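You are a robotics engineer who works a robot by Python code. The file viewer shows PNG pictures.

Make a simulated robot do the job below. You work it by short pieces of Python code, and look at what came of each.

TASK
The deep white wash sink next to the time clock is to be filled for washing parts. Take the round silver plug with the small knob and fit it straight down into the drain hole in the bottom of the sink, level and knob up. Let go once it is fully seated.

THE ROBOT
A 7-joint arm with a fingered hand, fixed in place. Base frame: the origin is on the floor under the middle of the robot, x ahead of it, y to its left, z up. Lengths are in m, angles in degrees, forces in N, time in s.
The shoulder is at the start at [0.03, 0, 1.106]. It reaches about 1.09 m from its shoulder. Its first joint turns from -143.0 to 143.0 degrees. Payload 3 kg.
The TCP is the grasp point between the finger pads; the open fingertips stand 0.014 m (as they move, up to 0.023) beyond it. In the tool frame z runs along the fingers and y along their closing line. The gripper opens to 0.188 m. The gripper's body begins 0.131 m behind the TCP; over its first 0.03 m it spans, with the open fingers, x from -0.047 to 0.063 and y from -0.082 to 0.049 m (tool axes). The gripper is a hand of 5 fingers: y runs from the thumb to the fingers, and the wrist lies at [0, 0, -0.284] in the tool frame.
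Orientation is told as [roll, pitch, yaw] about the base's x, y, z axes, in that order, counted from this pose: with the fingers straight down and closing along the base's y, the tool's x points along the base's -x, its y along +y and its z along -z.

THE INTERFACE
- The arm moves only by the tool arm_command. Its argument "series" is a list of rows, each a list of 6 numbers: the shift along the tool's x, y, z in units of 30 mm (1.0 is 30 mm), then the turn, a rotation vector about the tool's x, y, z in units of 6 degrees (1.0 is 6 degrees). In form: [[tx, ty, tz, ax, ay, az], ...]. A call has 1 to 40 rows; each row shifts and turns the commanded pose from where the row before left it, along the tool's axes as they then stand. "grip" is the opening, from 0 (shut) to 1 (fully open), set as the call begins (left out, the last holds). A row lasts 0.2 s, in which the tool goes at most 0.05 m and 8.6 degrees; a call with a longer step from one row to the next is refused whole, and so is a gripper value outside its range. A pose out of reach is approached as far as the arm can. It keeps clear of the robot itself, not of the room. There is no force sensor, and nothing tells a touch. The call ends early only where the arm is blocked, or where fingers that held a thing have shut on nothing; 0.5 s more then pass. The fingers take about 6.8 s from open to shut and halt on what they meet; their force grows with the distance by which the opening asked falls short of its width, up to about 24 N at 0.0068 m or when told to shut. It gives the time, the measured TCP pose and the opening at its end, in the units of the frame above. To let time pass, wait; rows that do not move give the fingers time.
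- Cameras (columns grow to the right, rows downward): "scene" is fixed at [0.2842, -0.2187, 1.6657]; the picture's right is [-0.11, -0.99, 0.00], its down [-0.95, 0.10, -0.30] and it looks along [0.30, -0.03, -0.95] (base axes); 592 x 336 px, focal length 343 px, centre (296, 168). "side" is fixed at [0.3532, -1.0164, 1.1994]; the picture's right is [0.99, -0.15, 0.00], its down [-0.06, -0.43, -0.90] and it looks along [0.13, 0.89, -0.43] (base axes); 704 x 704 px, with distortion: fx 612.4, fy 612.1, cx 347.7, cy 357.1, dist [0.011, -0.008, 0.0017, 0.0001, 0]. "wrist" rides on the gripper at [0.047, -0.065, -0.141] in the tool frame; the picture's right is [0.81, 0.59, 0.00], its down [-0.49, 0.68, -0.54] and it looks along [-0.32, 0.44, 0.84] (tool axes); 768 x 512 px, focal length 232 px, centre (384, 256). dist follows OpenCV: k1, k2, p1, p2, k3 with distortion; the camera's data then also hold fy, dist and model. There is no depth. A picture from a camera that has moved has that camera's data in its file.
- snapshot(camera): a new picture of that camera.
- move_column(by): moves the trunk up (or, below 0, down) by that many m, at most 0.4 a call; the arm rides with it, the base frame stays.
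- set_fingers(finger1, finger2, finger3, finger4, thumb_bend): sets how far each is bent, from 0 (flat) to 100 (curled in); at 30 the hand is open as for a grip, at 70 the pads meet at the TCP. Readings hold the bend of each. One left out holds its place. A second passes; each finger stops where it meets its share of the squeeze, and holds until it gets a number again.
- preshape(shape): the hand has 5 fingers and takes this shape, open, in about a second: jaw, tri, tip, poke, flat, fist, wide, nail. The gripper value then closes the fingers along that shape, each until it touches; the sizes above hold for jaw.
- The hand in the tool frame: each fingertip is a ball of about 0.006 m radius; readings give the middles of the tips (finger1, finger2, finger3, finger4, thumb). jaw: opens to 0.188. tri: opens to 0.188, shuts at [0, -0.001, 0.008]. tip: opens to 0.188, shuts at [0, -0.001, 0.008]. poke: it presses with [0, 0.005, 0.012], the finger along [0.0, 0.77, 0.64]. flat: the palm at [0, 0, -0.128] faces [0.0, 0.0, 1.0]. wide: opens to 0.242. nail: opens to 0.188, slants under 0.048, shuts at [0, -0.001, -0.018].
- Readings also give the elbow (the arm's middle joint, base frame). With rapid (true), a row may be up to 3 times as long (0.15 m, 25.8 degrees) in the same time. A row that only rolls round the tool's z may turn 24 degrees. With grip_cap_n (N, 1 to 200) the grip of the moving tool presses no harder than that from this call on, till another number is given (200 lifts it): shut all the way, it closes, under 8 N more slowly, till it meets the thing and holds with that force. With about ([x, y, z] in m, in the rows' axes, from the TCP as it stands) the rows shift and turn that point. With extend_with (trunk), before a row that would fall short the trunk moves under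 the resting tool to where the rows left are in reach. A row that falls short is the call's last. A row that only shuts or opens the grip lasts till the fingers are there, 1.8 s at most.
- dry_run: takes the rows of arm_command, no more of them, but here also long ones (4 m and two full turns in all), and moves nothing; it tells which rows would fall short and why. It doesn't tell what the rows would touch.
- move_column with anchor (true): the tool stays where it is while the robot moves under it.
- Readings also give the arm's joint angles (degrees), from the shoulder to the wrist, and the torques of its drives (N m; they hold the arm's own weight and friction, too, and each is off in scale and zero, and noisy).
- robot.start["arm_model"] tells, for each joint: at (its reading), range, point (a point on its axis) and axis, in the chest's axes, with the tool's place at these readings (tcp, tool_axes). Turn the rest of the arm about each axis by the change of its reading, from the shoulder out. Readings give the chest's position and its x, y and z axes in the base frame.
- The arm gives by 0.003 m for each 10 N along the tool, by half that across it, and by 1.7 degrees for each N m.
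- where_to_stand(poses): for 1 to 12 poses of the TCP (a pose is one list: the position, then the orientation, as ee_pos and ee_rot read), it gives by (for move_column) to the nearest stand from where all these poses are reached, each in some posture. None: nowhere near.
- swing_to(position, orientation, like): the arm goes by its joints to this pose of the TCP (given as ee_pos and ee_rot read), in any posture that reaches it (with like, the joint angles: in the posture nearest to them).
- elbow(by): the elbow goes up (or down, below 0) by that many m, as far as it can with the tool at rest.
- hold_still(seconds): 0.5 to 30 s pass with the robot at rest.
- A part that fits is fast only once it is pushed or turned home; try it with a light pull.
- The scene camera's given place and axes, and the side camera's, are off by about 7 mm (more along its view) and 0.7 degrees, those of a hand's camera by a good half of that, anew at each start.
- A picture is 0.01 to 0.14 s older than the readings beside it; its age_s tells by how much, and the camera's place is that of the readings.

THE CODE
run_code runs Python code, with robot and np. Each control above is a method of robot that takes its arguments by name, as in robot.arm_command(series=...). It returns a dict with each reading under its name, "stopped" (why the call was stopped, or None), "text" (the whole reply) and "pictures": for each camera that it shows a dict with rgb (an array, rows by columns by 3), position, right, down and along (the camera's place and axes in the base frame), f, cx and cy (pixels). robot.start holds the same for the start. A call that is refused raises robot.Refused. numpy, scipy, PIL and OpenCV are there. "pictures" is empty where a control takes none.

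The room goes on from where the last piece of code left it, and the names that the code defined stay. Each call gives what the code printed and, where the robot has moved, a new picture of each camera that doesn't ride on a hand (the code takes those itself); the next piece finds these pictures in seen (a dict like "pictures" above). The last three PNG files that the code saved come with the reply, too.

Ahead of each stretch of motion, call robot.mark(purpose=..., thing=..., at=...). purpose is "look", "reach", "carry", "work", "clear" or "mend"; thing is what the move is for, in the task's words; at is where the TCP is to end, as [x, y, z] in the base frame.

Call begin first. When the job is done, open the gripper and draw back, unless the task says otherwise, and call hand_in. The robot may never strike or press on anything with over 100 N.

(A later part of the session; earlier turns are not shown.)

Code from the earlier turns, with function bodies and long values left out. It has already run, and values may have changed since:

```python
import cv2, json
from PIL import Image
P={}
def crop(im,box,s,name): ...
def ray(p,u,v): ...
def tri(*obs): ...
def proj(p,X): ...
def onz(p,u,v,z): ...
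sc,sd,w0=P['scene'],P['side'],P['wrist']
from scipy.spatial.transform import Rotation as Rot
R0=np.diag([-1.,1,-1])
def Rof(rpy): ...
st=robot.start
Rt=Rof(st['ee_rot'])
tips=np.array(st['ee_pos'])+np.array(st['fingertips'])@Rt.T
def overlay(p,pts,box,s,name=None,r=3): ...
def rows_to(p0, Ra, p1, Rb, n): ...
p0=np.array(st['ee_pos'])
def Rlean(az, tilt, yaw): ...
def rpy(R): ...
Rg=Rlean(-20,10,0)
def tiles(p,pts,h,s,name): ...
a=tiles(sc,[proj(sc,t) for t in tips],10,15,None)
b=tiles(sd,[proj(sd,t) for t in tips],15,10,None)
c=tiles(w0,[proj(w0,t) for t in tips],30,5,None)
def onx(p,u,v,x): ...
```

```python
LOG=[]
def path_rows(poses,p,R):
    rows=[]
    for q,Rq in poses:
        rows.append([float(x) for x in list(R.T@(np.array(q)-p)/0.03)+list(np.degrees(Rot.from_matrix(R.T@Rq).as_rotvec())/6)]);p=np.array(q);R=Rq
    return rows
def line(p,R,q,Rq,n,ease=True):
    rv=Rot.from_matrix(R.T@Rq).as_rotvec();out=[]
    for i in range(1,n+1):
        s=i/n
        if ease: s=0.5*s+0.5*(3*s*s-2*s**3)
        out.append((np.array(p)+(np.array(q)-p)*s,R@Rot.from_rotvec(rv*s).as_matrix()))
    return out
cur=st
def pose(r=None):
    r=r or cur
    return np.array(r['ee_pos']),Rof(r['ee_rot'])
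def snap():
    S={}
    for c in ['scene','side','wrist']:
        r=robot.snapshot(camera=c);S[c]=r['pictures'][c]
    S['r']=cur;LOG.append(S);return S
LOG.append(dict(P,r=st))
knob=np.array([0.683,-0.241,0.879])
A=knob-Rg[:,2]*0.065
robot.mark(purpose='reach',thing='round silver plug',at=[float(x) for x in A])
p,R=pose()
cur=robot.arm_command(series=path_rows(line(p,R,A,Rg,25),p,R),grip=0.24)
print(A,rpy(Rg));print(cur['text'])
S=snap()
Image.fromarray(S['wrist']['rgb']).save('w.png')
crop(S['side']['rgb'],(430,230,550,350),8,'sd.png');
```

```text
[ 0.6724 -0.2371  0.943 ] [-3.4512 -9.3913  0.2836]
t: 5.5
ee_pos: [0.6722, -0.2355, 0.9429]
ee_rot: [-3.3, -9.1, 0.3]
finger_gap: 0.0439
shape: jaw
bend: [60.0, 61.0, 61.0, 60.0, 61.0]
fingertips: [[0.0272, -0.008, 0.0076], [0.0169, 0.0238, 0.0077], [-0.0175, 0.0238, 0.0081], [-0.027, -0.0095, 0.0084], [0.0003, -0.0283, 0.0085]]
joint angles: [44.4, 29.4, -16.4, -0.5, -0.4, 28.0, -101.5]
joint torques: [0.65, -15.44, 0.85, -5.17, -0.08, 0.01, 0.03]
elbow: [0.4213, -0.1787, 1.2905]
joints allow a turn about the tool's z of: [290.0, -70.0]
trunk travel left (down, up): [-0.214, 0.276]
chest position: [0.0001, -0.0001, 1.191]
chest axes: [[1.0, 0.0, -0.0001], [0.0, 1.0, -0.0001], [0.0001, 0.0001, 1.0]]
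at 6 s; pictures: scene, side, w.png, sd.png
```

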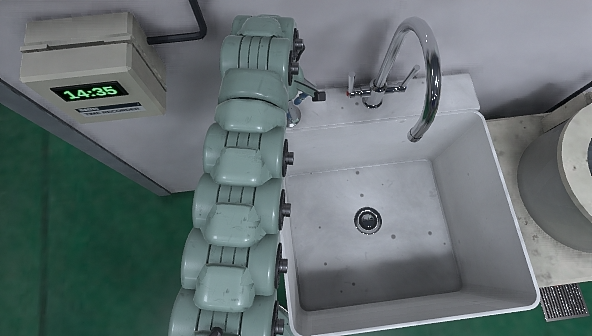

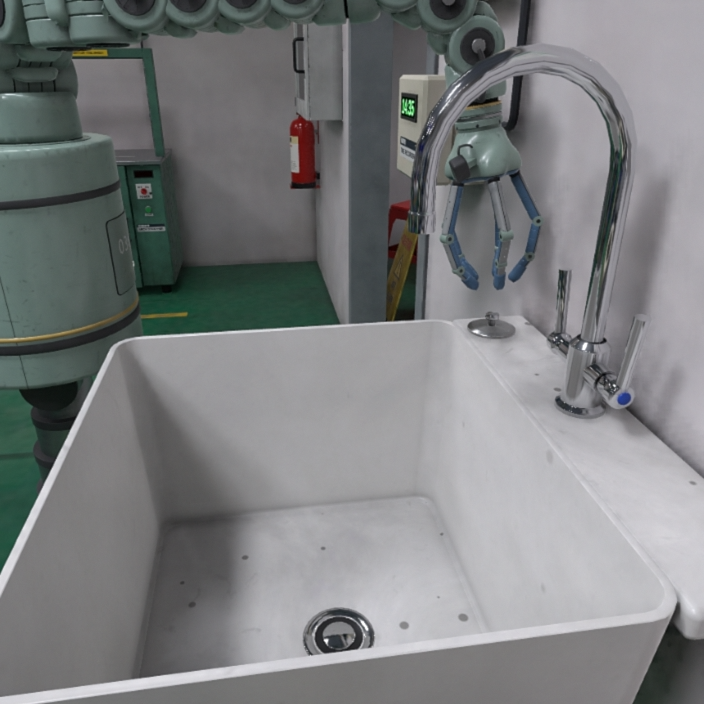

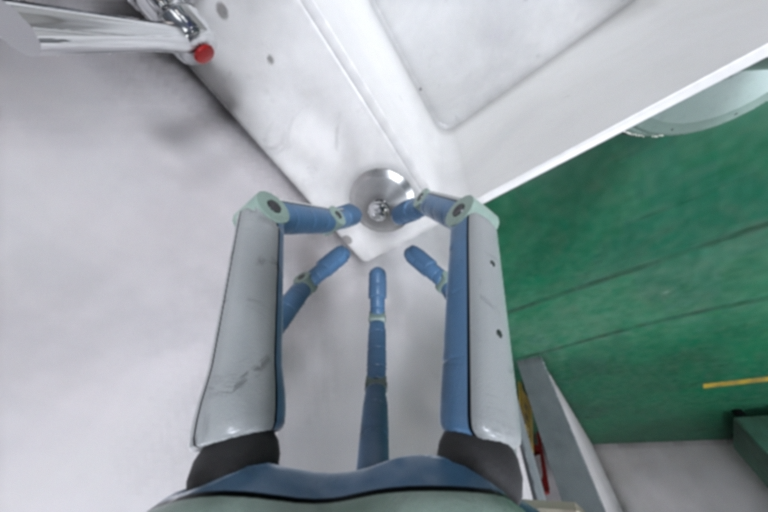

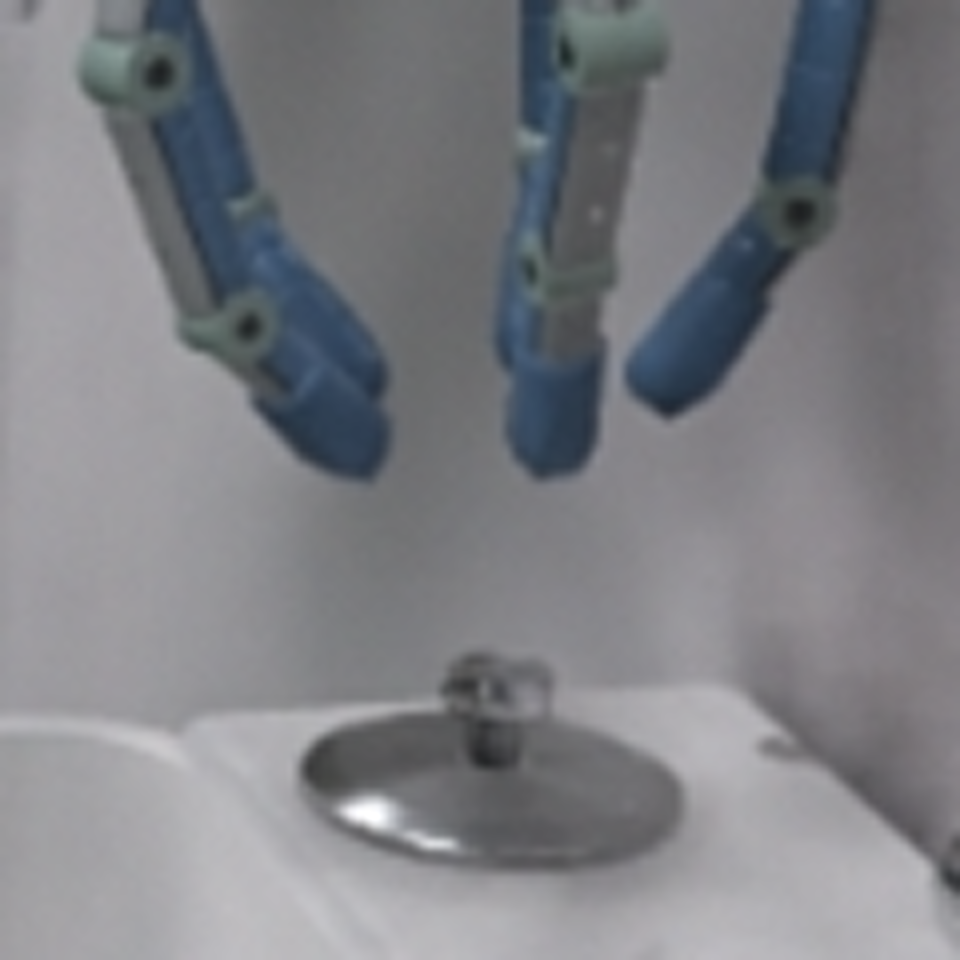

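```python
def avg(c,n=6):
    ims=[robot.snapshot(camera=c)['pictures'][c] for i in range(n)]
    p=dict(ims[0]);p['rgb']=np.mean([i['rgb'] for i in ims],0).round().astype(np.uint8);return p
S1={c:avg(c) for c in ['scene','side','wrist']};S1['r']=cur
def tipsof(r):
    p,R=pose(r);return p+np.array(r['fingertips'])@R.T
def grid(p,box,s,name,pts=(),step=10):
    a=overlay(p,pts,box,s,None,2)
    for x in range((box[0]//step+1)*step,box[2],step):
        cv2.line(a,(int((x-box[0])*s),0),(int((x-box[0])*s),8),(255,255,0),1);cv2.putText(a,str(x),(int((x-box[0])*s)-12,20),0,0.4,(255,255,0),1)
    for y in range((box[1]//step+1)*step,box[3],step):
        cv2.line(a,(0,int((y-box[1])*s)),(8,int((y-box[1])*s)),(255,255,0),1);cv2.putText(a,str(y),(10,int((y-box[1])*s)+4),0,0.4,(255,255,0),1)
    if name: Image.fromarray(a).save(name)
    return a
t1=tipsof(cur)
grid(S1['wrist'],(320,160,440,290),9,'w.png',t1)
grid(S1['side'],(450,250,530,345),12,'sd.png',t1)
print([proj(S1['wrist'],t) for t in t1]);print([proj(S1['side'],t) for t in t1])
grid(S1['wrist'],(150,0,660,150),3,'w2.png',step=50);
```

```text
[array([410.6749, 208.9735]), array([422.199 , 249.9615]), array([384.3271, 271.8001]), array([347.1179, 248.3482]), array([359.5938, 207.737 ])]
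[array([476.7656, 278.2278]), array([476.262 , 271.0746]), array([499.477 , 266.5857]), array([515.0072, 271.2749]), array([501.0605, 278.8116])]
at 6 s; pictures: w.png, sd.png, w2.png
```

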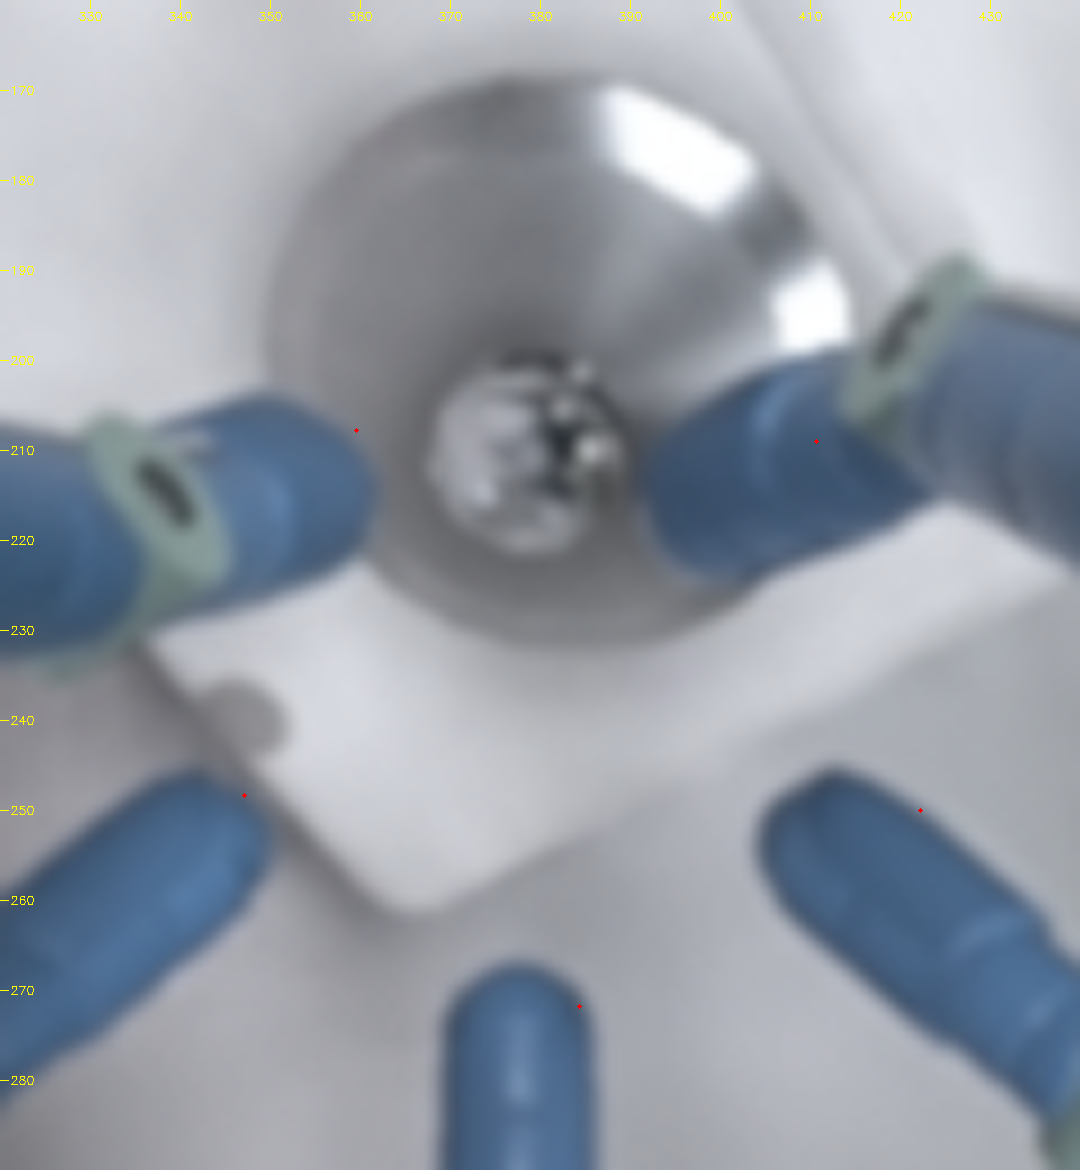

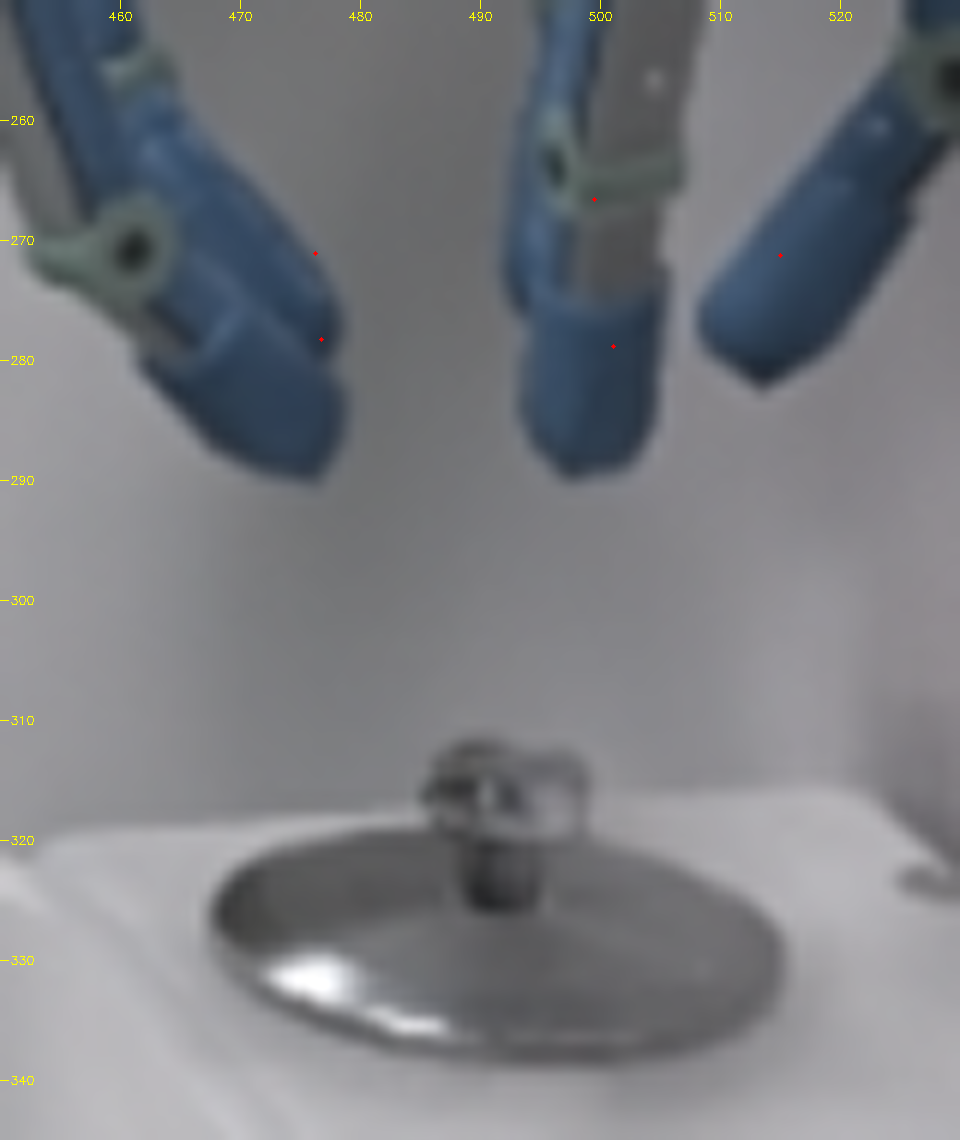

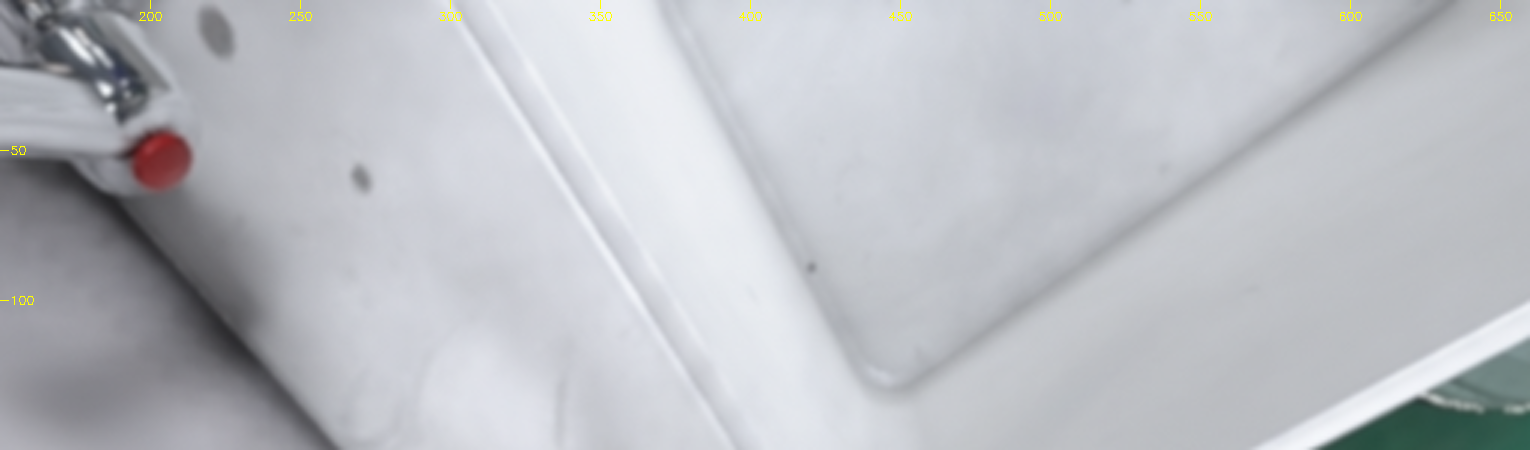

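```python
from scipy.optimize import least_squares
def cen(p,u,v,h=5):
    g=p['rgb'].astype(float).mean(2)
    for it in range(2):
        x0,y0=max(0,int(u)-h),max(0,int(v)-h);a=g[y0:int(v)+h+1,x0:int(u)+h+1]
        bg=np.median(np.r_[a[0],a[-1],a[:,0],a[:,-1]]);w=bg-a;w=np.clip(w-0.3*w.max(),0,None)
        yy,xx=np.mgrid[:a.shape[0],:a.shape[1]];u=x0+(w*xx).sum()/w.sum()+.5;v=y0+(w*yy).sum()/w.sum()+.5
    return u,v
sd1,w1,sc1=S1['side'],S1['wrist'],S1['scene']
OBS=[] # cam, pic, point name or xyz, u, v, sigma
def spot(n,*L):
    for c,p,u,v,h in L:
        uu,vv=cen(p,u,v,h);OBS.append((c,p,n,uu,vv,0.4))
        if np.hypot(uu-u,vv-v)>1.5: print('moved',n,c,uu,vv)
spot('A',('wrist',w1,270,59.5,8),('side',sd1,536.5,374.5,4),('scene',sc,342,108,3))
spot('B',('wrist',w1,222,10.7,11),('side',sd1,557,389.5,4),('scene',sc,357,103.7,3))
spot('D',('wrist',w1,420.3,89,3),('side',sd1,441.5,534,3),('scene',sc1,311,173.5,2))
for n,a,b in [('E',(463,617.5),(357.5,172.7)),('F',(404,625),(361.7,195.3)),('G',(323,548),(319.7,227.3)),('H',(245,557.5),(325.5,264)),('I',(192,604.5),(353.5,284.3)),('J',(182,582.5),(341.3,291.7))]:
    spot(n,('side',sd1,*a,7),('scene',sc1,*b,3))
for c,p,u,v in [('wrist',w1,347,240),('side',sd1,527.7,323.4),('scene',sc,279.5,95),('wrist',w0,207.5,159.5)]: OBS.append((c,p,'C',u,v,1.0))
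for c,p,u,v in [('wrist',w1,378.6,211),('side',sd1,492.2,316),('scene',sc,268+279/14,96+212/14),('wrist',w0,180+325/9,75+435/9)]: OBS.append((c,p,'knob',u,v,0.6))
for c,p,u,v in [('scene',sc,348+320/16,200+333/16),('side',sd,299+(958-640)/8,592+365/8)]: OBS.append((c,p,'drain',u,v,1.0))
for t,uv in zip(t1,[(400.2,215.6),(412.8,253.9),(377.8,275.0),(341.7,254.2),(352.4,214.4)]): OBS.append(('wrist',w1,t,*uv,1.0))
for i,uv in zip([0,1,3,4],[(474.3,285.0),(473.8,276.8),(513.1,277.1),(498.8,285.0)]): OBS.append(('side',sd1,t1[i],*uv,0.7))
for i,uv in enumerate([(323.1,170.2),(337.8,159.7),(408.6,157.9),(450.3,167.3),(398.1,176.2)]): OBS.append(('side',sd,tips[i],*uv,0.7))
for i,uv in zip([0,1,3,4],[(219,184.9),(156.2,173.2),(213.7,91.6),(252.8,132.2)]): OBS.append(('scene',sc,tips[i],*uv,0.7))
OBS.append(('wrist',w0,tips[2],378.6,331,1.0));OBS.append(('wrist',w0,tips[3],264.5,277,1.2))
CAL={c:np.zeros(6) for c in ['scene','side','wrist']}
def corr(c,p,x=None):
    x=CAL[c] if x is None else x
    M=np.array([p['right'],p['down'],p['along']]).T;M2=M@Rot.from_rotvec(x[3:]).as_matrix()
    q=dict(p);q['position']=p['position']+M@x[:3];q['right'],q['down'],q['along']=M2.T;return q
def bundle():
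    global PT
    names=sorted({o[2] for o in OBS if isinstance(o[2],str)})
    X0=[tri(*[(o[1],o[3],o[4]) for o in OBS if isinstance(o[2],str) and o[2]==n])[0] for n in names]
    cs=['scene','side','wrist']
    sig=np.r_[[.005,.005,.008]+[np.radians(.5)]*3,[.005,.005,.008]+[np.radians(.5)]*3,[.003,.003,.005]+[np.radians(.35)]*3]
    def res(x):
        r=[x[:18]/sig];pts=dict(zip(names,x[18:].reshape(-1,3)))
        for c,p,n,u,v,s in OBS:
            i=cs.index(c);r.append((proj(corr(c,p,x[6*i:6*i+6]),pts[n] if isinstance(n,str) else n)-[u,v])/s)
        r.append([(pts['A'][2]-pts['C'][2])/0.001,(pts['B'][2]-pts['A'][2])/0.0005])
        return np.concatenate(r)
    s=least_squares(res,np.r_[np.zeros(18),np.ravel(X0)],loss='soft_l1',f_scale=2,x_scale=0.01)
    for i,c in enumerate(cs): CAL[c]=s.x[6*i:6*i+6];print(c,CAL[c][:3],np.degrees(CAL[c][3:]))
    PT=dict(zip(names,s.x[18:].reshape(-1,3)))
    sg=np.sqrt(np.diag(np.linalg.inv(s.jac.T@s.jac)))[18:].reshape(-1,3)
    for n,g in zip(names,sg): print(n,PT[n],g)
    rr=s.fun[18:18+2*len(OBS)].reshape(-1,2);print('rms',np.sqrt((rr**2).mean()))
    for o,r in zip(OBS,rr):
        if abs(r).max()>1.8: print('big',o[0],o[2],r)
bundle()
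```

```text
scene [-0.0012 -0.0001  0.0026] [-0.2131  0.0466  0.445 ]
side [ 0.0009 -0.0035  0.005 ] [ 0.3503  0.1967 -0.0273]
wrist [ 0.0051 -0.0024 -0.0084] [0.3126 0.2097 0.0664]
A [ 0.6838 -0.384   0.8603] [0.0007 0.0007 0.0009]
B [ 0.6914 -0.4237  0.8601] [0.0007 0.0008 0.0009]
C [ 0.7401 -0.2285  0.8612] [0.0012 0.0011 0.0012]
D [ 0.6077 -0.3056  0.5515] [0.0012 0.0015 0.0022]
E [ 0.5911 -0.4612  0.551 ] [0.0013 0.0018 0.0026]
F [ 0.5121 -0.462   0.5508] [0.0013 0.0018 0.0025]
G [ 0.4244 -0.3094  0.5513] [0.0013 0.002  0.0023]
H [ 0.3086 -0.3116  0.552 ] [0.0015 0.0021 0.0023]
I [ 0.2398 -0.3883  0.5519] [0.0016 0.0021 0.0025]
J [ 0.2237 -0.3477  0.5522] [0.0017 0.0022 0.0024]
drain [ 0.4264 -0.4674  0.5501] [0.0018 0.003  0.004 ]
knob [ 0.6785 -0.2423  0.8823] [0.0008 0.0008 0.0011]
rms 0.44986448330593903
big wrist [ 0.6468 -0.0969  1.0654] [-0.9968 -1.9792]
at 6 s; pictures: none, as the robot has not moved
```

```python
def circ(c,r,n=(0,0,1),k=360):
    n=np.array(n,float);n/=np.linalg.norm(n);a=np.cross([0,1,0],n);a/=np.linalg.norm(a);b=np.cross(n,a)
    t=np.linspace(0,2*np.pi,k,endpoint=False)[:,None];return np.array(c)+r*(np.cos(t)*a+np.sin(t)*b)
def dcurve(C,q):
    i=np.argmin(((C-q)**2).sum(1));t=C[(i+1)%len(C)]-C[i-1];t/=np.linalg.norm(t);d=q-C[i];return t[0]*d[1]-t[1]*d[0]
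es=np.array([(210,915),(785,965),(560,1063),(430,828),(300,1012),(700,1040),(680,868),(270,858)])/12+[450,250]
ew=np.array([(263,335),(565,72),(575,650),(852,320),(340,165),(750,150),(410,602),(720,615)])/9+[320,160]
cs_,cw_=corr('side',sd1),corr('wrist',w1)
def res(x):
    C=circ(x[:3],x[3]);a=proj(cs_,C);b=proj(cw_,C)
    return [dcurve(a,q) for q in es]+[dcurve(b,q) for q in ew]
s=least_squares(res,[0.6785,-0.2423,0.865,0.033],x_scale=0.01,diff_step=1e-5);print(s.x,s.fun)
disc=s.x
for z in np.arange(0.860,0.892,0.004): print(round(z,3),proj(cs_,[disc[0],disc[1],z]),proj(cw_,[disc[0],disc[1],z]))
pts=list(circ(disc[:3],disc[3],k=40))+list(circ(PT['knob'],0.0095,k=20))
a=grid(cs_,(460,300,525,350),14,'sd.png',pts);grid(cw_,(340,160,425,240),11,'w.png',pts+list(t1));
```

```text
[ 0.6784 -0.2426  0.8634  0.0334] [ 0.2357 -0.2422  0.7926  0.6982  0.5341  0.2113  0.6711  0.3587  0.1643
  0.289  -0.139  -0.4294 -0.666  -0.0413  0.2202 -0.3586]
0.86 [491.2584 330.6292] [382.5811 201.6209]
0.864 [491.5441 328.0451] [381.9271 203.1739]
0.868 [491.8309 325.451 ] [381.2546 204.7707]
0.872 [492.1188 322.8467] [380.5628 206.4134]
0.876 [492.408  320.2322] [379.851  208.1038]
0.88 [492.6984 317.6074] [379.1181 209.844 ]
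0.884 [492.9899 314.9723] [378.3632 211.6365]
0.888 [493.2827 312.3268] [377.5854 213.4834]
0.892 [493.5767 309.6709] [376.7836 215.3874]
at 6 s; pictures: sd.png, w.png
```

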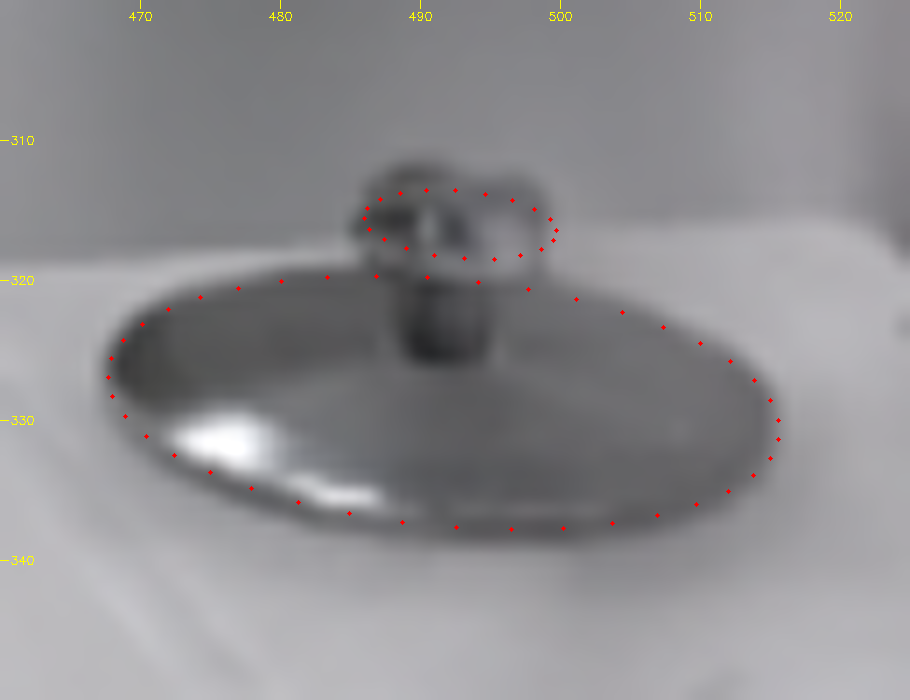

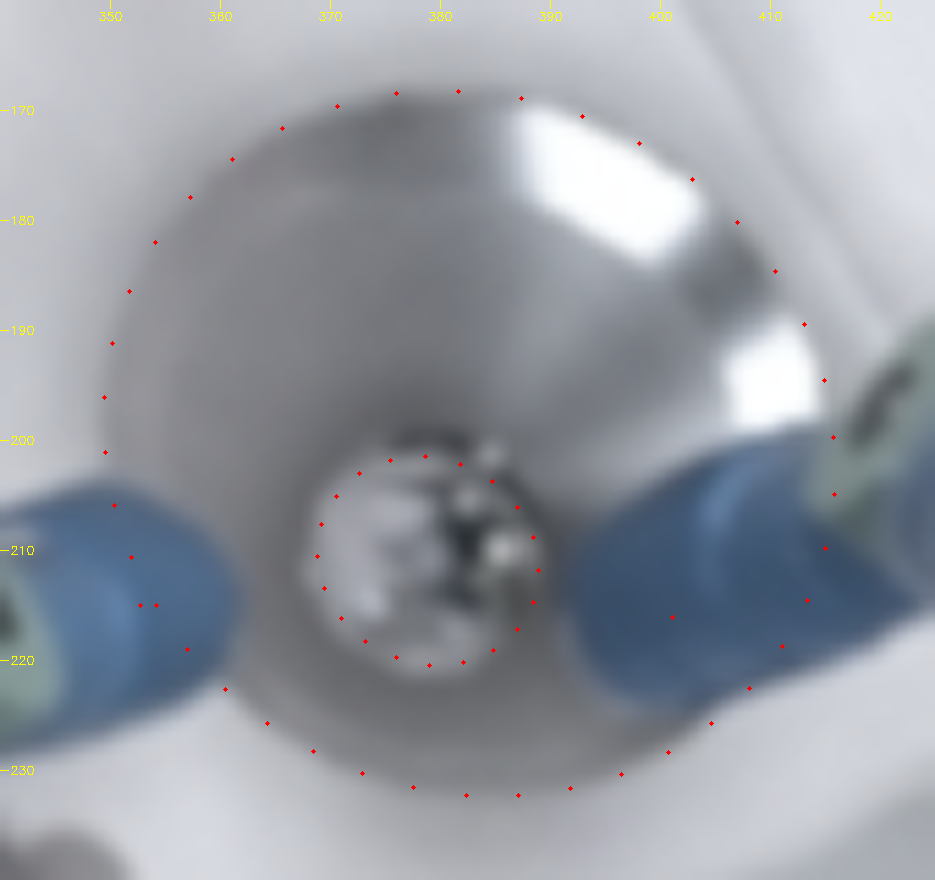

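```python
G=np.array([0.6784,-0.2425,0.880])-Rg[:,2]*0.008
p,R=pose();p=(p+A)/2
robot.mark(purpose='reach',thing='round silver plug',at=[float(x) for x in G])
cur=robot.arm_command(series=path_rows(line(p,R,G,R,7),p,R),grip=0.2)
print(G);print(cur['text'])
S2={c:avg(c,4) for c in ['side','wrist']};S2['r']=cur
t2=tipsof(cur);print(t2,t2.mean(0))
grid(corr('side',S2['side']),(450,280,535,350),12,'sd.png',list(t2)+[PT['knob']]);grid(corr('wrist',S2['wrist']),(315,175,440,295),8,'w.png',list(t2)+[PT['knob']]);
```

```text
[ 0.6771 -0.242   0.8879]
t: 7.4
ee_pos: [0.6766, -0.2423, 0.8876]
ee_rot: [-3.3, -9.2, 0.2]
finger_gap: 0.0377
shape: jaw
bend: [62.0, 62.0, 62.0, 62.0, 62.0]
fingertips: [[0.0226, -0.0076, 0.0064], [0.014, 0.02, 0.0066], [-0.0139, 0.0205, 0.0069], [-0.0225, -0.0083, 0.0075], [0.0001, -0.0252, 0.0079]]
joint angles: [41.4, 32.0, -14.3, -1.5, -4.1, 26.9, -102.8]
joint torques: [0.15, -14.87, -0.29, -4.65, 0.06, -0.1, 0.02]
elbow: [0.4315, -0.1785, 1.2424]
joints allow a turn about the tool's z of: [290.0, -70.0]
trunk travel left (down, up): [-0.214, 0.276]
chest position: [-0.0001, -0.0002, 1.191]
chest axes: [[1.0, 0.0, 0.0001], [0.0, 1.0, 0.0], [-0.0001, 0.0, 1.0]]
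[[ 0.6553 -0.2503  0.8781]
 [ 0.6639 -0.2228  0.8777]
 [ 0.6915 -0.2222  0.8819]
 [ 0.7    -0.2509  0.8843]
 [ 0.6776 -0.2679  0.8812]] [ 0.6777 -0.2428  0.8806]
at 7 s; pictures: scene, side, sd.png, w.png
```

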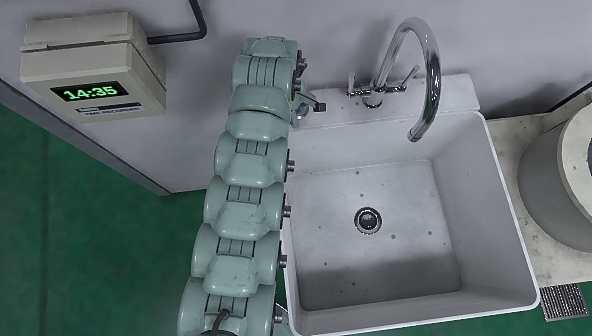

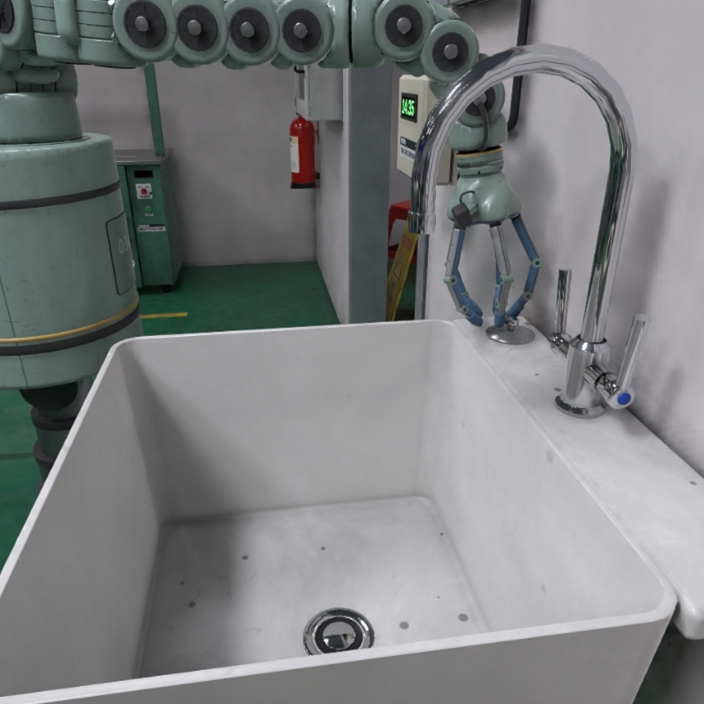

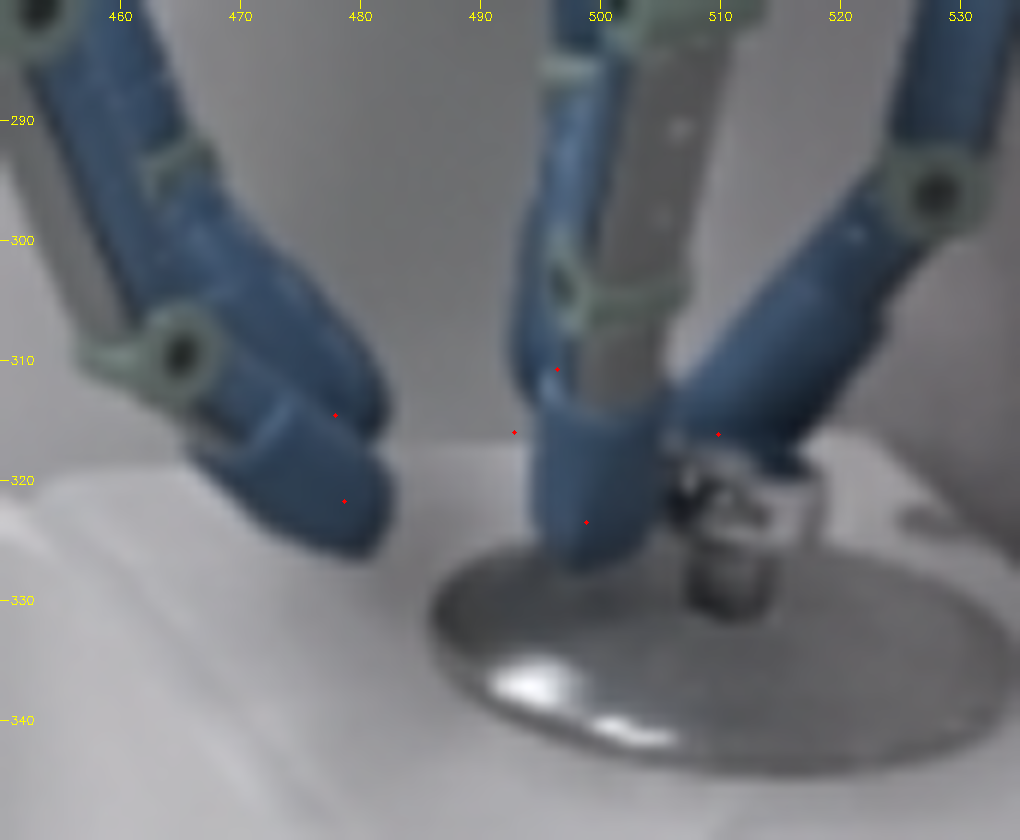

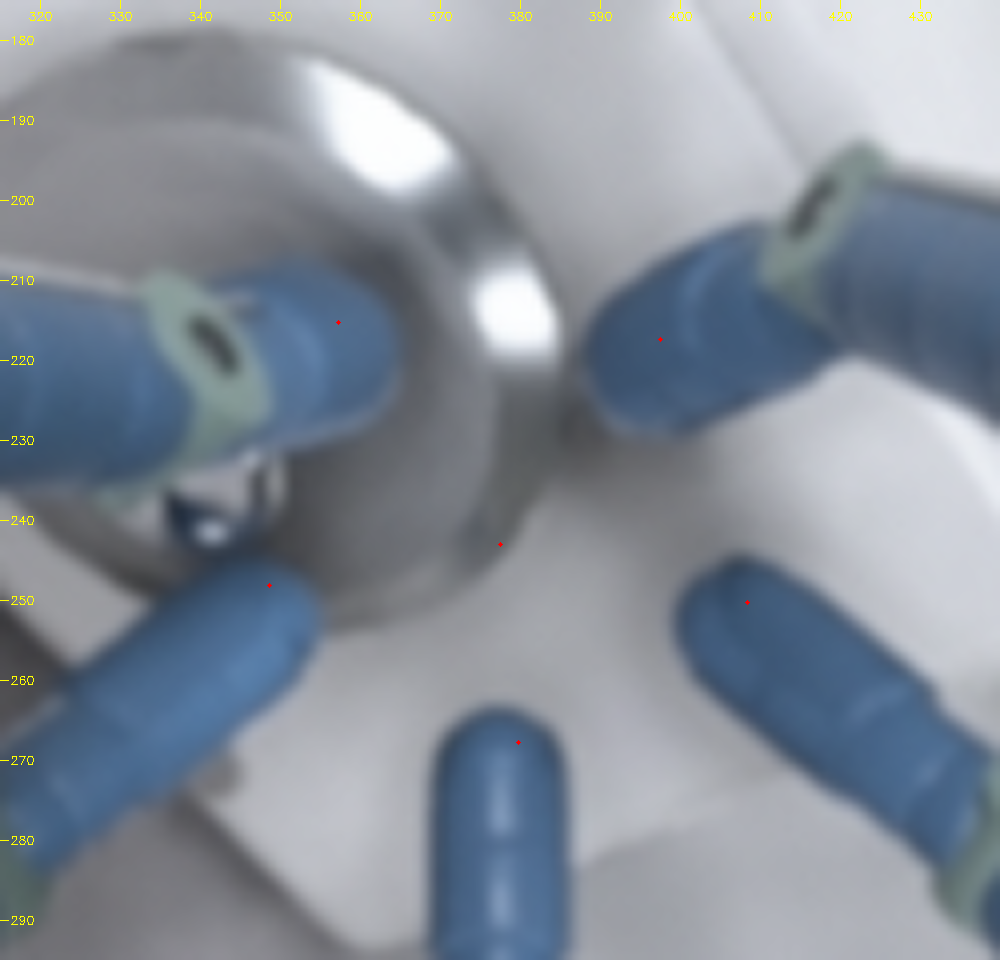

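```python
cs2,cw2=corr('side',S2['side']),corr('wrist',S2['wrist'])
es2=np.array([(428,620),(800,776),(520,720),(940,757),(490,556),(900,556),(650,760)])/12+[450,280]
ew2=np.array([(210,34),(400,90),(500,185),(563,350),(530,500),(350,630),(100,48)])/8+[315,175]
def res(x):
    C=circ(x[:3],0.0334);a=proj(cs2,C);b=proj(cw2,C)
    return [dcurve(a,q) for q in es2]+[dcurve(b,q) for q in ew2]
s=least_squares(res,[0.696,-0.268,0.8634],x_scale=0.01,diff_step=1e-5);print(s.x,s.fun)
K2=np.r_[s.x[:2],0.8823]
print('tips to knob',np.linalg.norm(t2-K2,axis=1))
csc=corr('scene',sc)
print('ledge back edge',onz(csc,266,95.5,0.86),onz(csc,320,89,0.86),onz(csc,469,73.7,0.86),onz(cs2,540,331,0.86),onz(cs2,700,472,0.86))
print('wall foot',onz(csc,200,189.5,0),onz(csc,268,181.5,0))
Image.fromarray(S2['wrist']['rgb']).save('w.png')
grid(cs2,(430,190,590,360),6,'sd.png',list(circ(s.x,0.0334,k=30))+[K2]);
p,R=pose()
for az in [-10,-20,-30]:
  for tilt in [10,12,14,16,18]:
    Rn=Rlean(az,tilt,0);Gn=K2+[0,0,-0.002]-Rn[:,2]*0.007
    rows=path_rows(line(p,R,p+[-0.002,0.002,0.025],R,3)+line(p+[-0.002,0.002,0.025],R,Gn+[0,0,0.025],Rn,4)+line(Gn+[0,0,0.025],Rn,Gn,Rn,3),p,R)
    print(az,tilt,robot.dry_run(series=rows)['text'].split('\n')[0][:140])
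```

```text
[ 0.6983 -0.2658  0.8632] [ 0.9984  0.7753  0.8267  0.4305  1.0315  1.6951  0.7454 -0.4316  0.4783
  0.2657 -0.4599 -1.0997  0.4612 -0.4125]
tips to knob [0.0459 0.0553 0.0441 0.0151 0.0208]
ledge back edge [ 0.7431 -0.191   0.86  ] [ 0.7455 -0.3345  0.86  ] [ 0.7443 -0.7374  0.86  ] [ 0.7468 -0.2538  0.86  ] [ 0.7493 -0.5938  0.86  ]
wall foot [0.7486 0.2118 0.    ] [ 0.7499 -0.1284  0.    ]
-10 10 would fall short: row 6, 7 (row 6: the arm can't take that pose from this posture; short by 0.004 m and 0.0 degrees; no clear posture reache
-10 12 every row is in reach
-10 14 every row is in reach
-10 16 every row is in reach
-10 18 every row is in reach
-20 10 would fall short: row 6, 7 (row 6: the arm can't take that pose from this posture; short by 0.003 m and 0.0 degrees; no clear posture reache
-20 12 every row is in reach
-20 14 every row is in reach
-20 16 every row is in reach
-20 18 every row is in reach
-30 10 would fall short: row 6, 7 (row 6: the arm can't take that pose from this posture; short by 0.004 m and 0.0 degrees; no clear posture reache
-30 12 every row is in reach
-30 14 every row is in reach
-30 16 every row is in reach
-30 18 every row is in reach
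at 7 s; pictures: scene, side, w.png, sd.png
```

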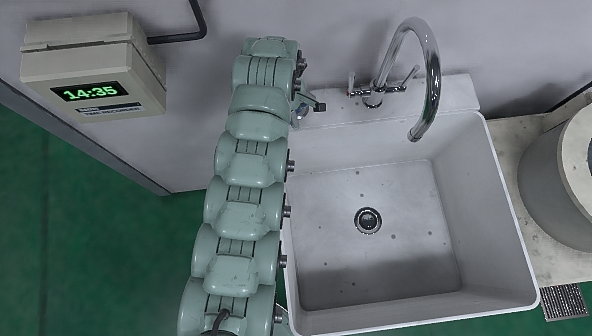

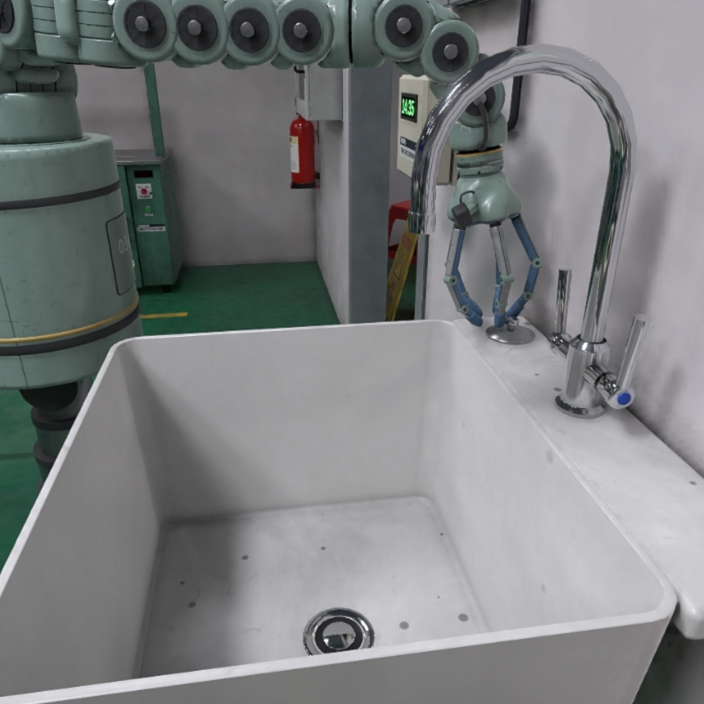

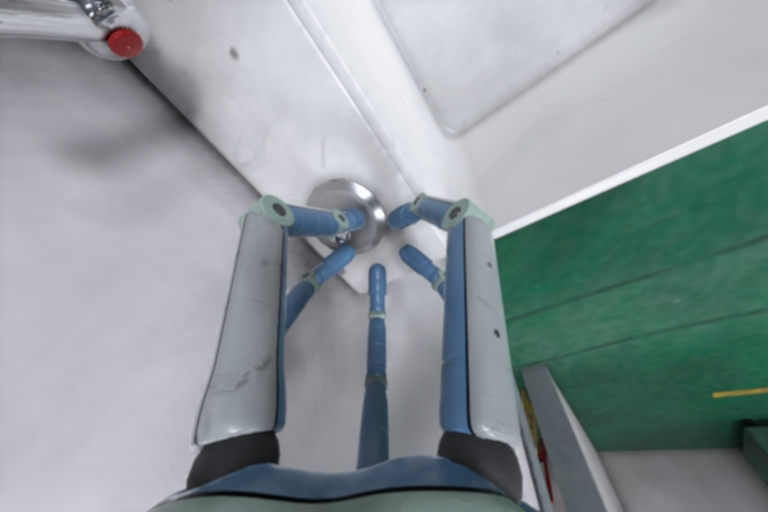

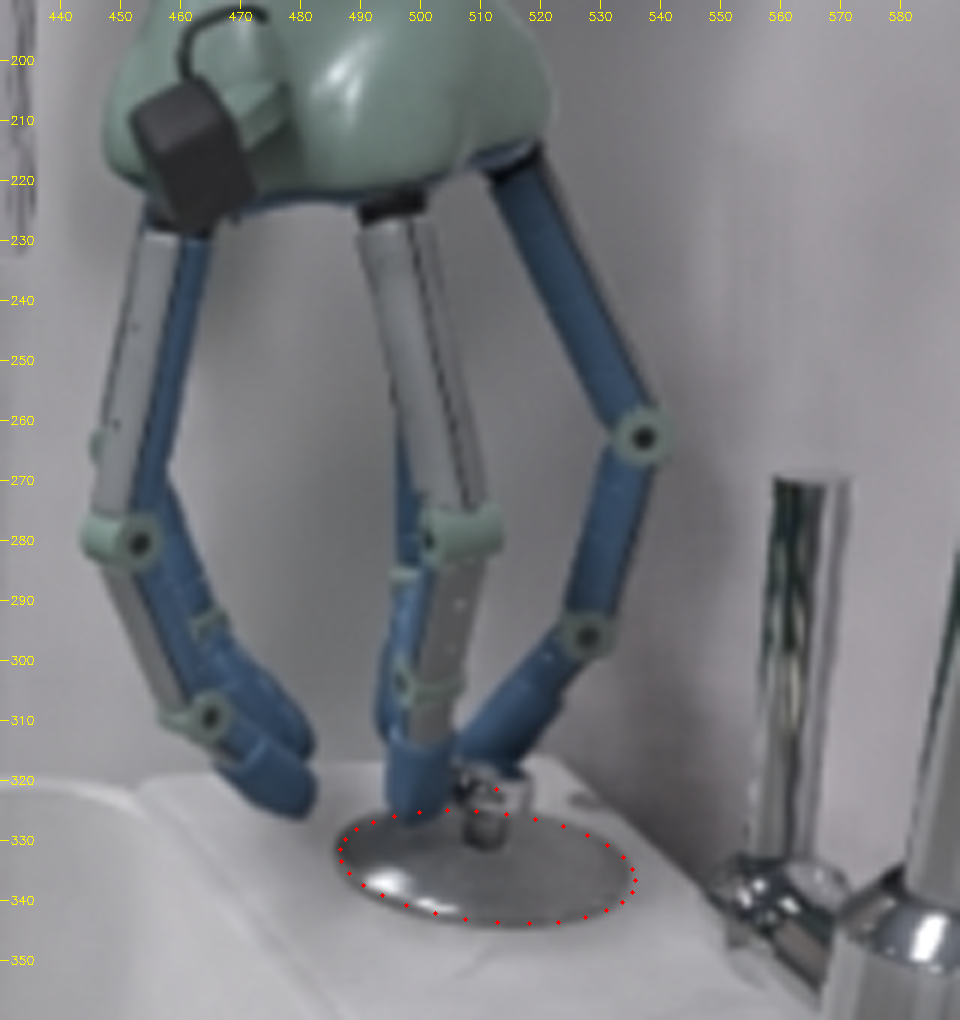

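```python
Rg=Rlean(-10,15,-18)
G=np.r_[K2[:2],0.8805]-Rg[:,2]*0.007
H=G+[-0.001,0,0.021]
p,R=pose()
U=p+[-0.001,0.001,0.022]
rows=path_rows(line(p,R,U,R,4)+line(U,R,H,Rg,9),p,R)
d=robot.dry_run(series=rows)['text'];print(d)
if d.startswith('every'):
    robot.mark(purpose='mend',thing='round silver plug',at=[float(x) for x in H])
    cur=robot.arm_command(series=rows)
    print(H,rpy(Rg));print(cur['text'])
    S3={c:avg(c,4) for c in ['side','wrist']};S3['r']=cur
    t3=tipsof(cur);print(t3,t3.mean(0))
    pts=list(t3)+[K2]+list(circ(np.r_[K2[:2],0.8634],0.0334,k=30))
    grid(corr('side',S3['side']),(450,235,575,355),8,'sd.png',pts);grid(corr('wrist',S3['wrist']),(315,165,440,290),8,'w.png',pts);
```

```text
every row is in reach
fingertips at the last pose, as now bent (base frame): [[0.674, -0.267, 0.896], [0.691, -0.243, 0.899], [0.717, -0.252, 0.906], [0.717, -0.281, 0.908], [0.691, -0.29, 0.9]]
[ 0.6955 -0.2655  0.9083] [  2.1356 -14.8506 -18.2784]
t: 10.6
ee_pos: [0.6973, -0.2659, 0.9105]
ee_rot: [2.1, -15.0, -18.2]
finger_gap: 0.0377
shape: jaw
bend: [62.0, 62.0, 62.0, 62.0, 62.0]
fingertips: [[0.0226, -0.0076, 0.0064], [0.014, 0.02, 0.0066], [-0.0139, 0.0205, 0.0069], [-0.0225, -0.0083, 0.0075], [0.0001, -0.0252, 0.0079]]
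joint angles: [44.5, 31.3, -14.4, -0.9, -0.5, 25.0, -87.9]
joint torques: [-1.32, -19.52, 1.41, 1.24, 0.12, -0.74, -0.05]
elbow: [0.4223, -0.1964, 1.2557]
joints allow a turn about the tool's z of: [270.0, -80.0]
trunk travel left (down, up): [-0.214, 0.276]
chest position: [0.0002, 0.0, 1.1917]
chest axes: [[1.0, 0.0001, 0.0002], [-0.0001, 1.0, 0.0002], [-0.0002, -0.0002, 1.0]]
[[ 0.6759 -0.2666  0.8982]
 [ 0.6922 -0.2429  0.9012]
 [ 0.718  -0.2509  0.9082]
 [ 0.7174 -0.2809  0.9088]
 [ 0.6916 -0.2902  0.902 ]] [ 0.699  -0.2663  0.9037]
at 11 s; pictures: scene, side, sd.png, w.png
```

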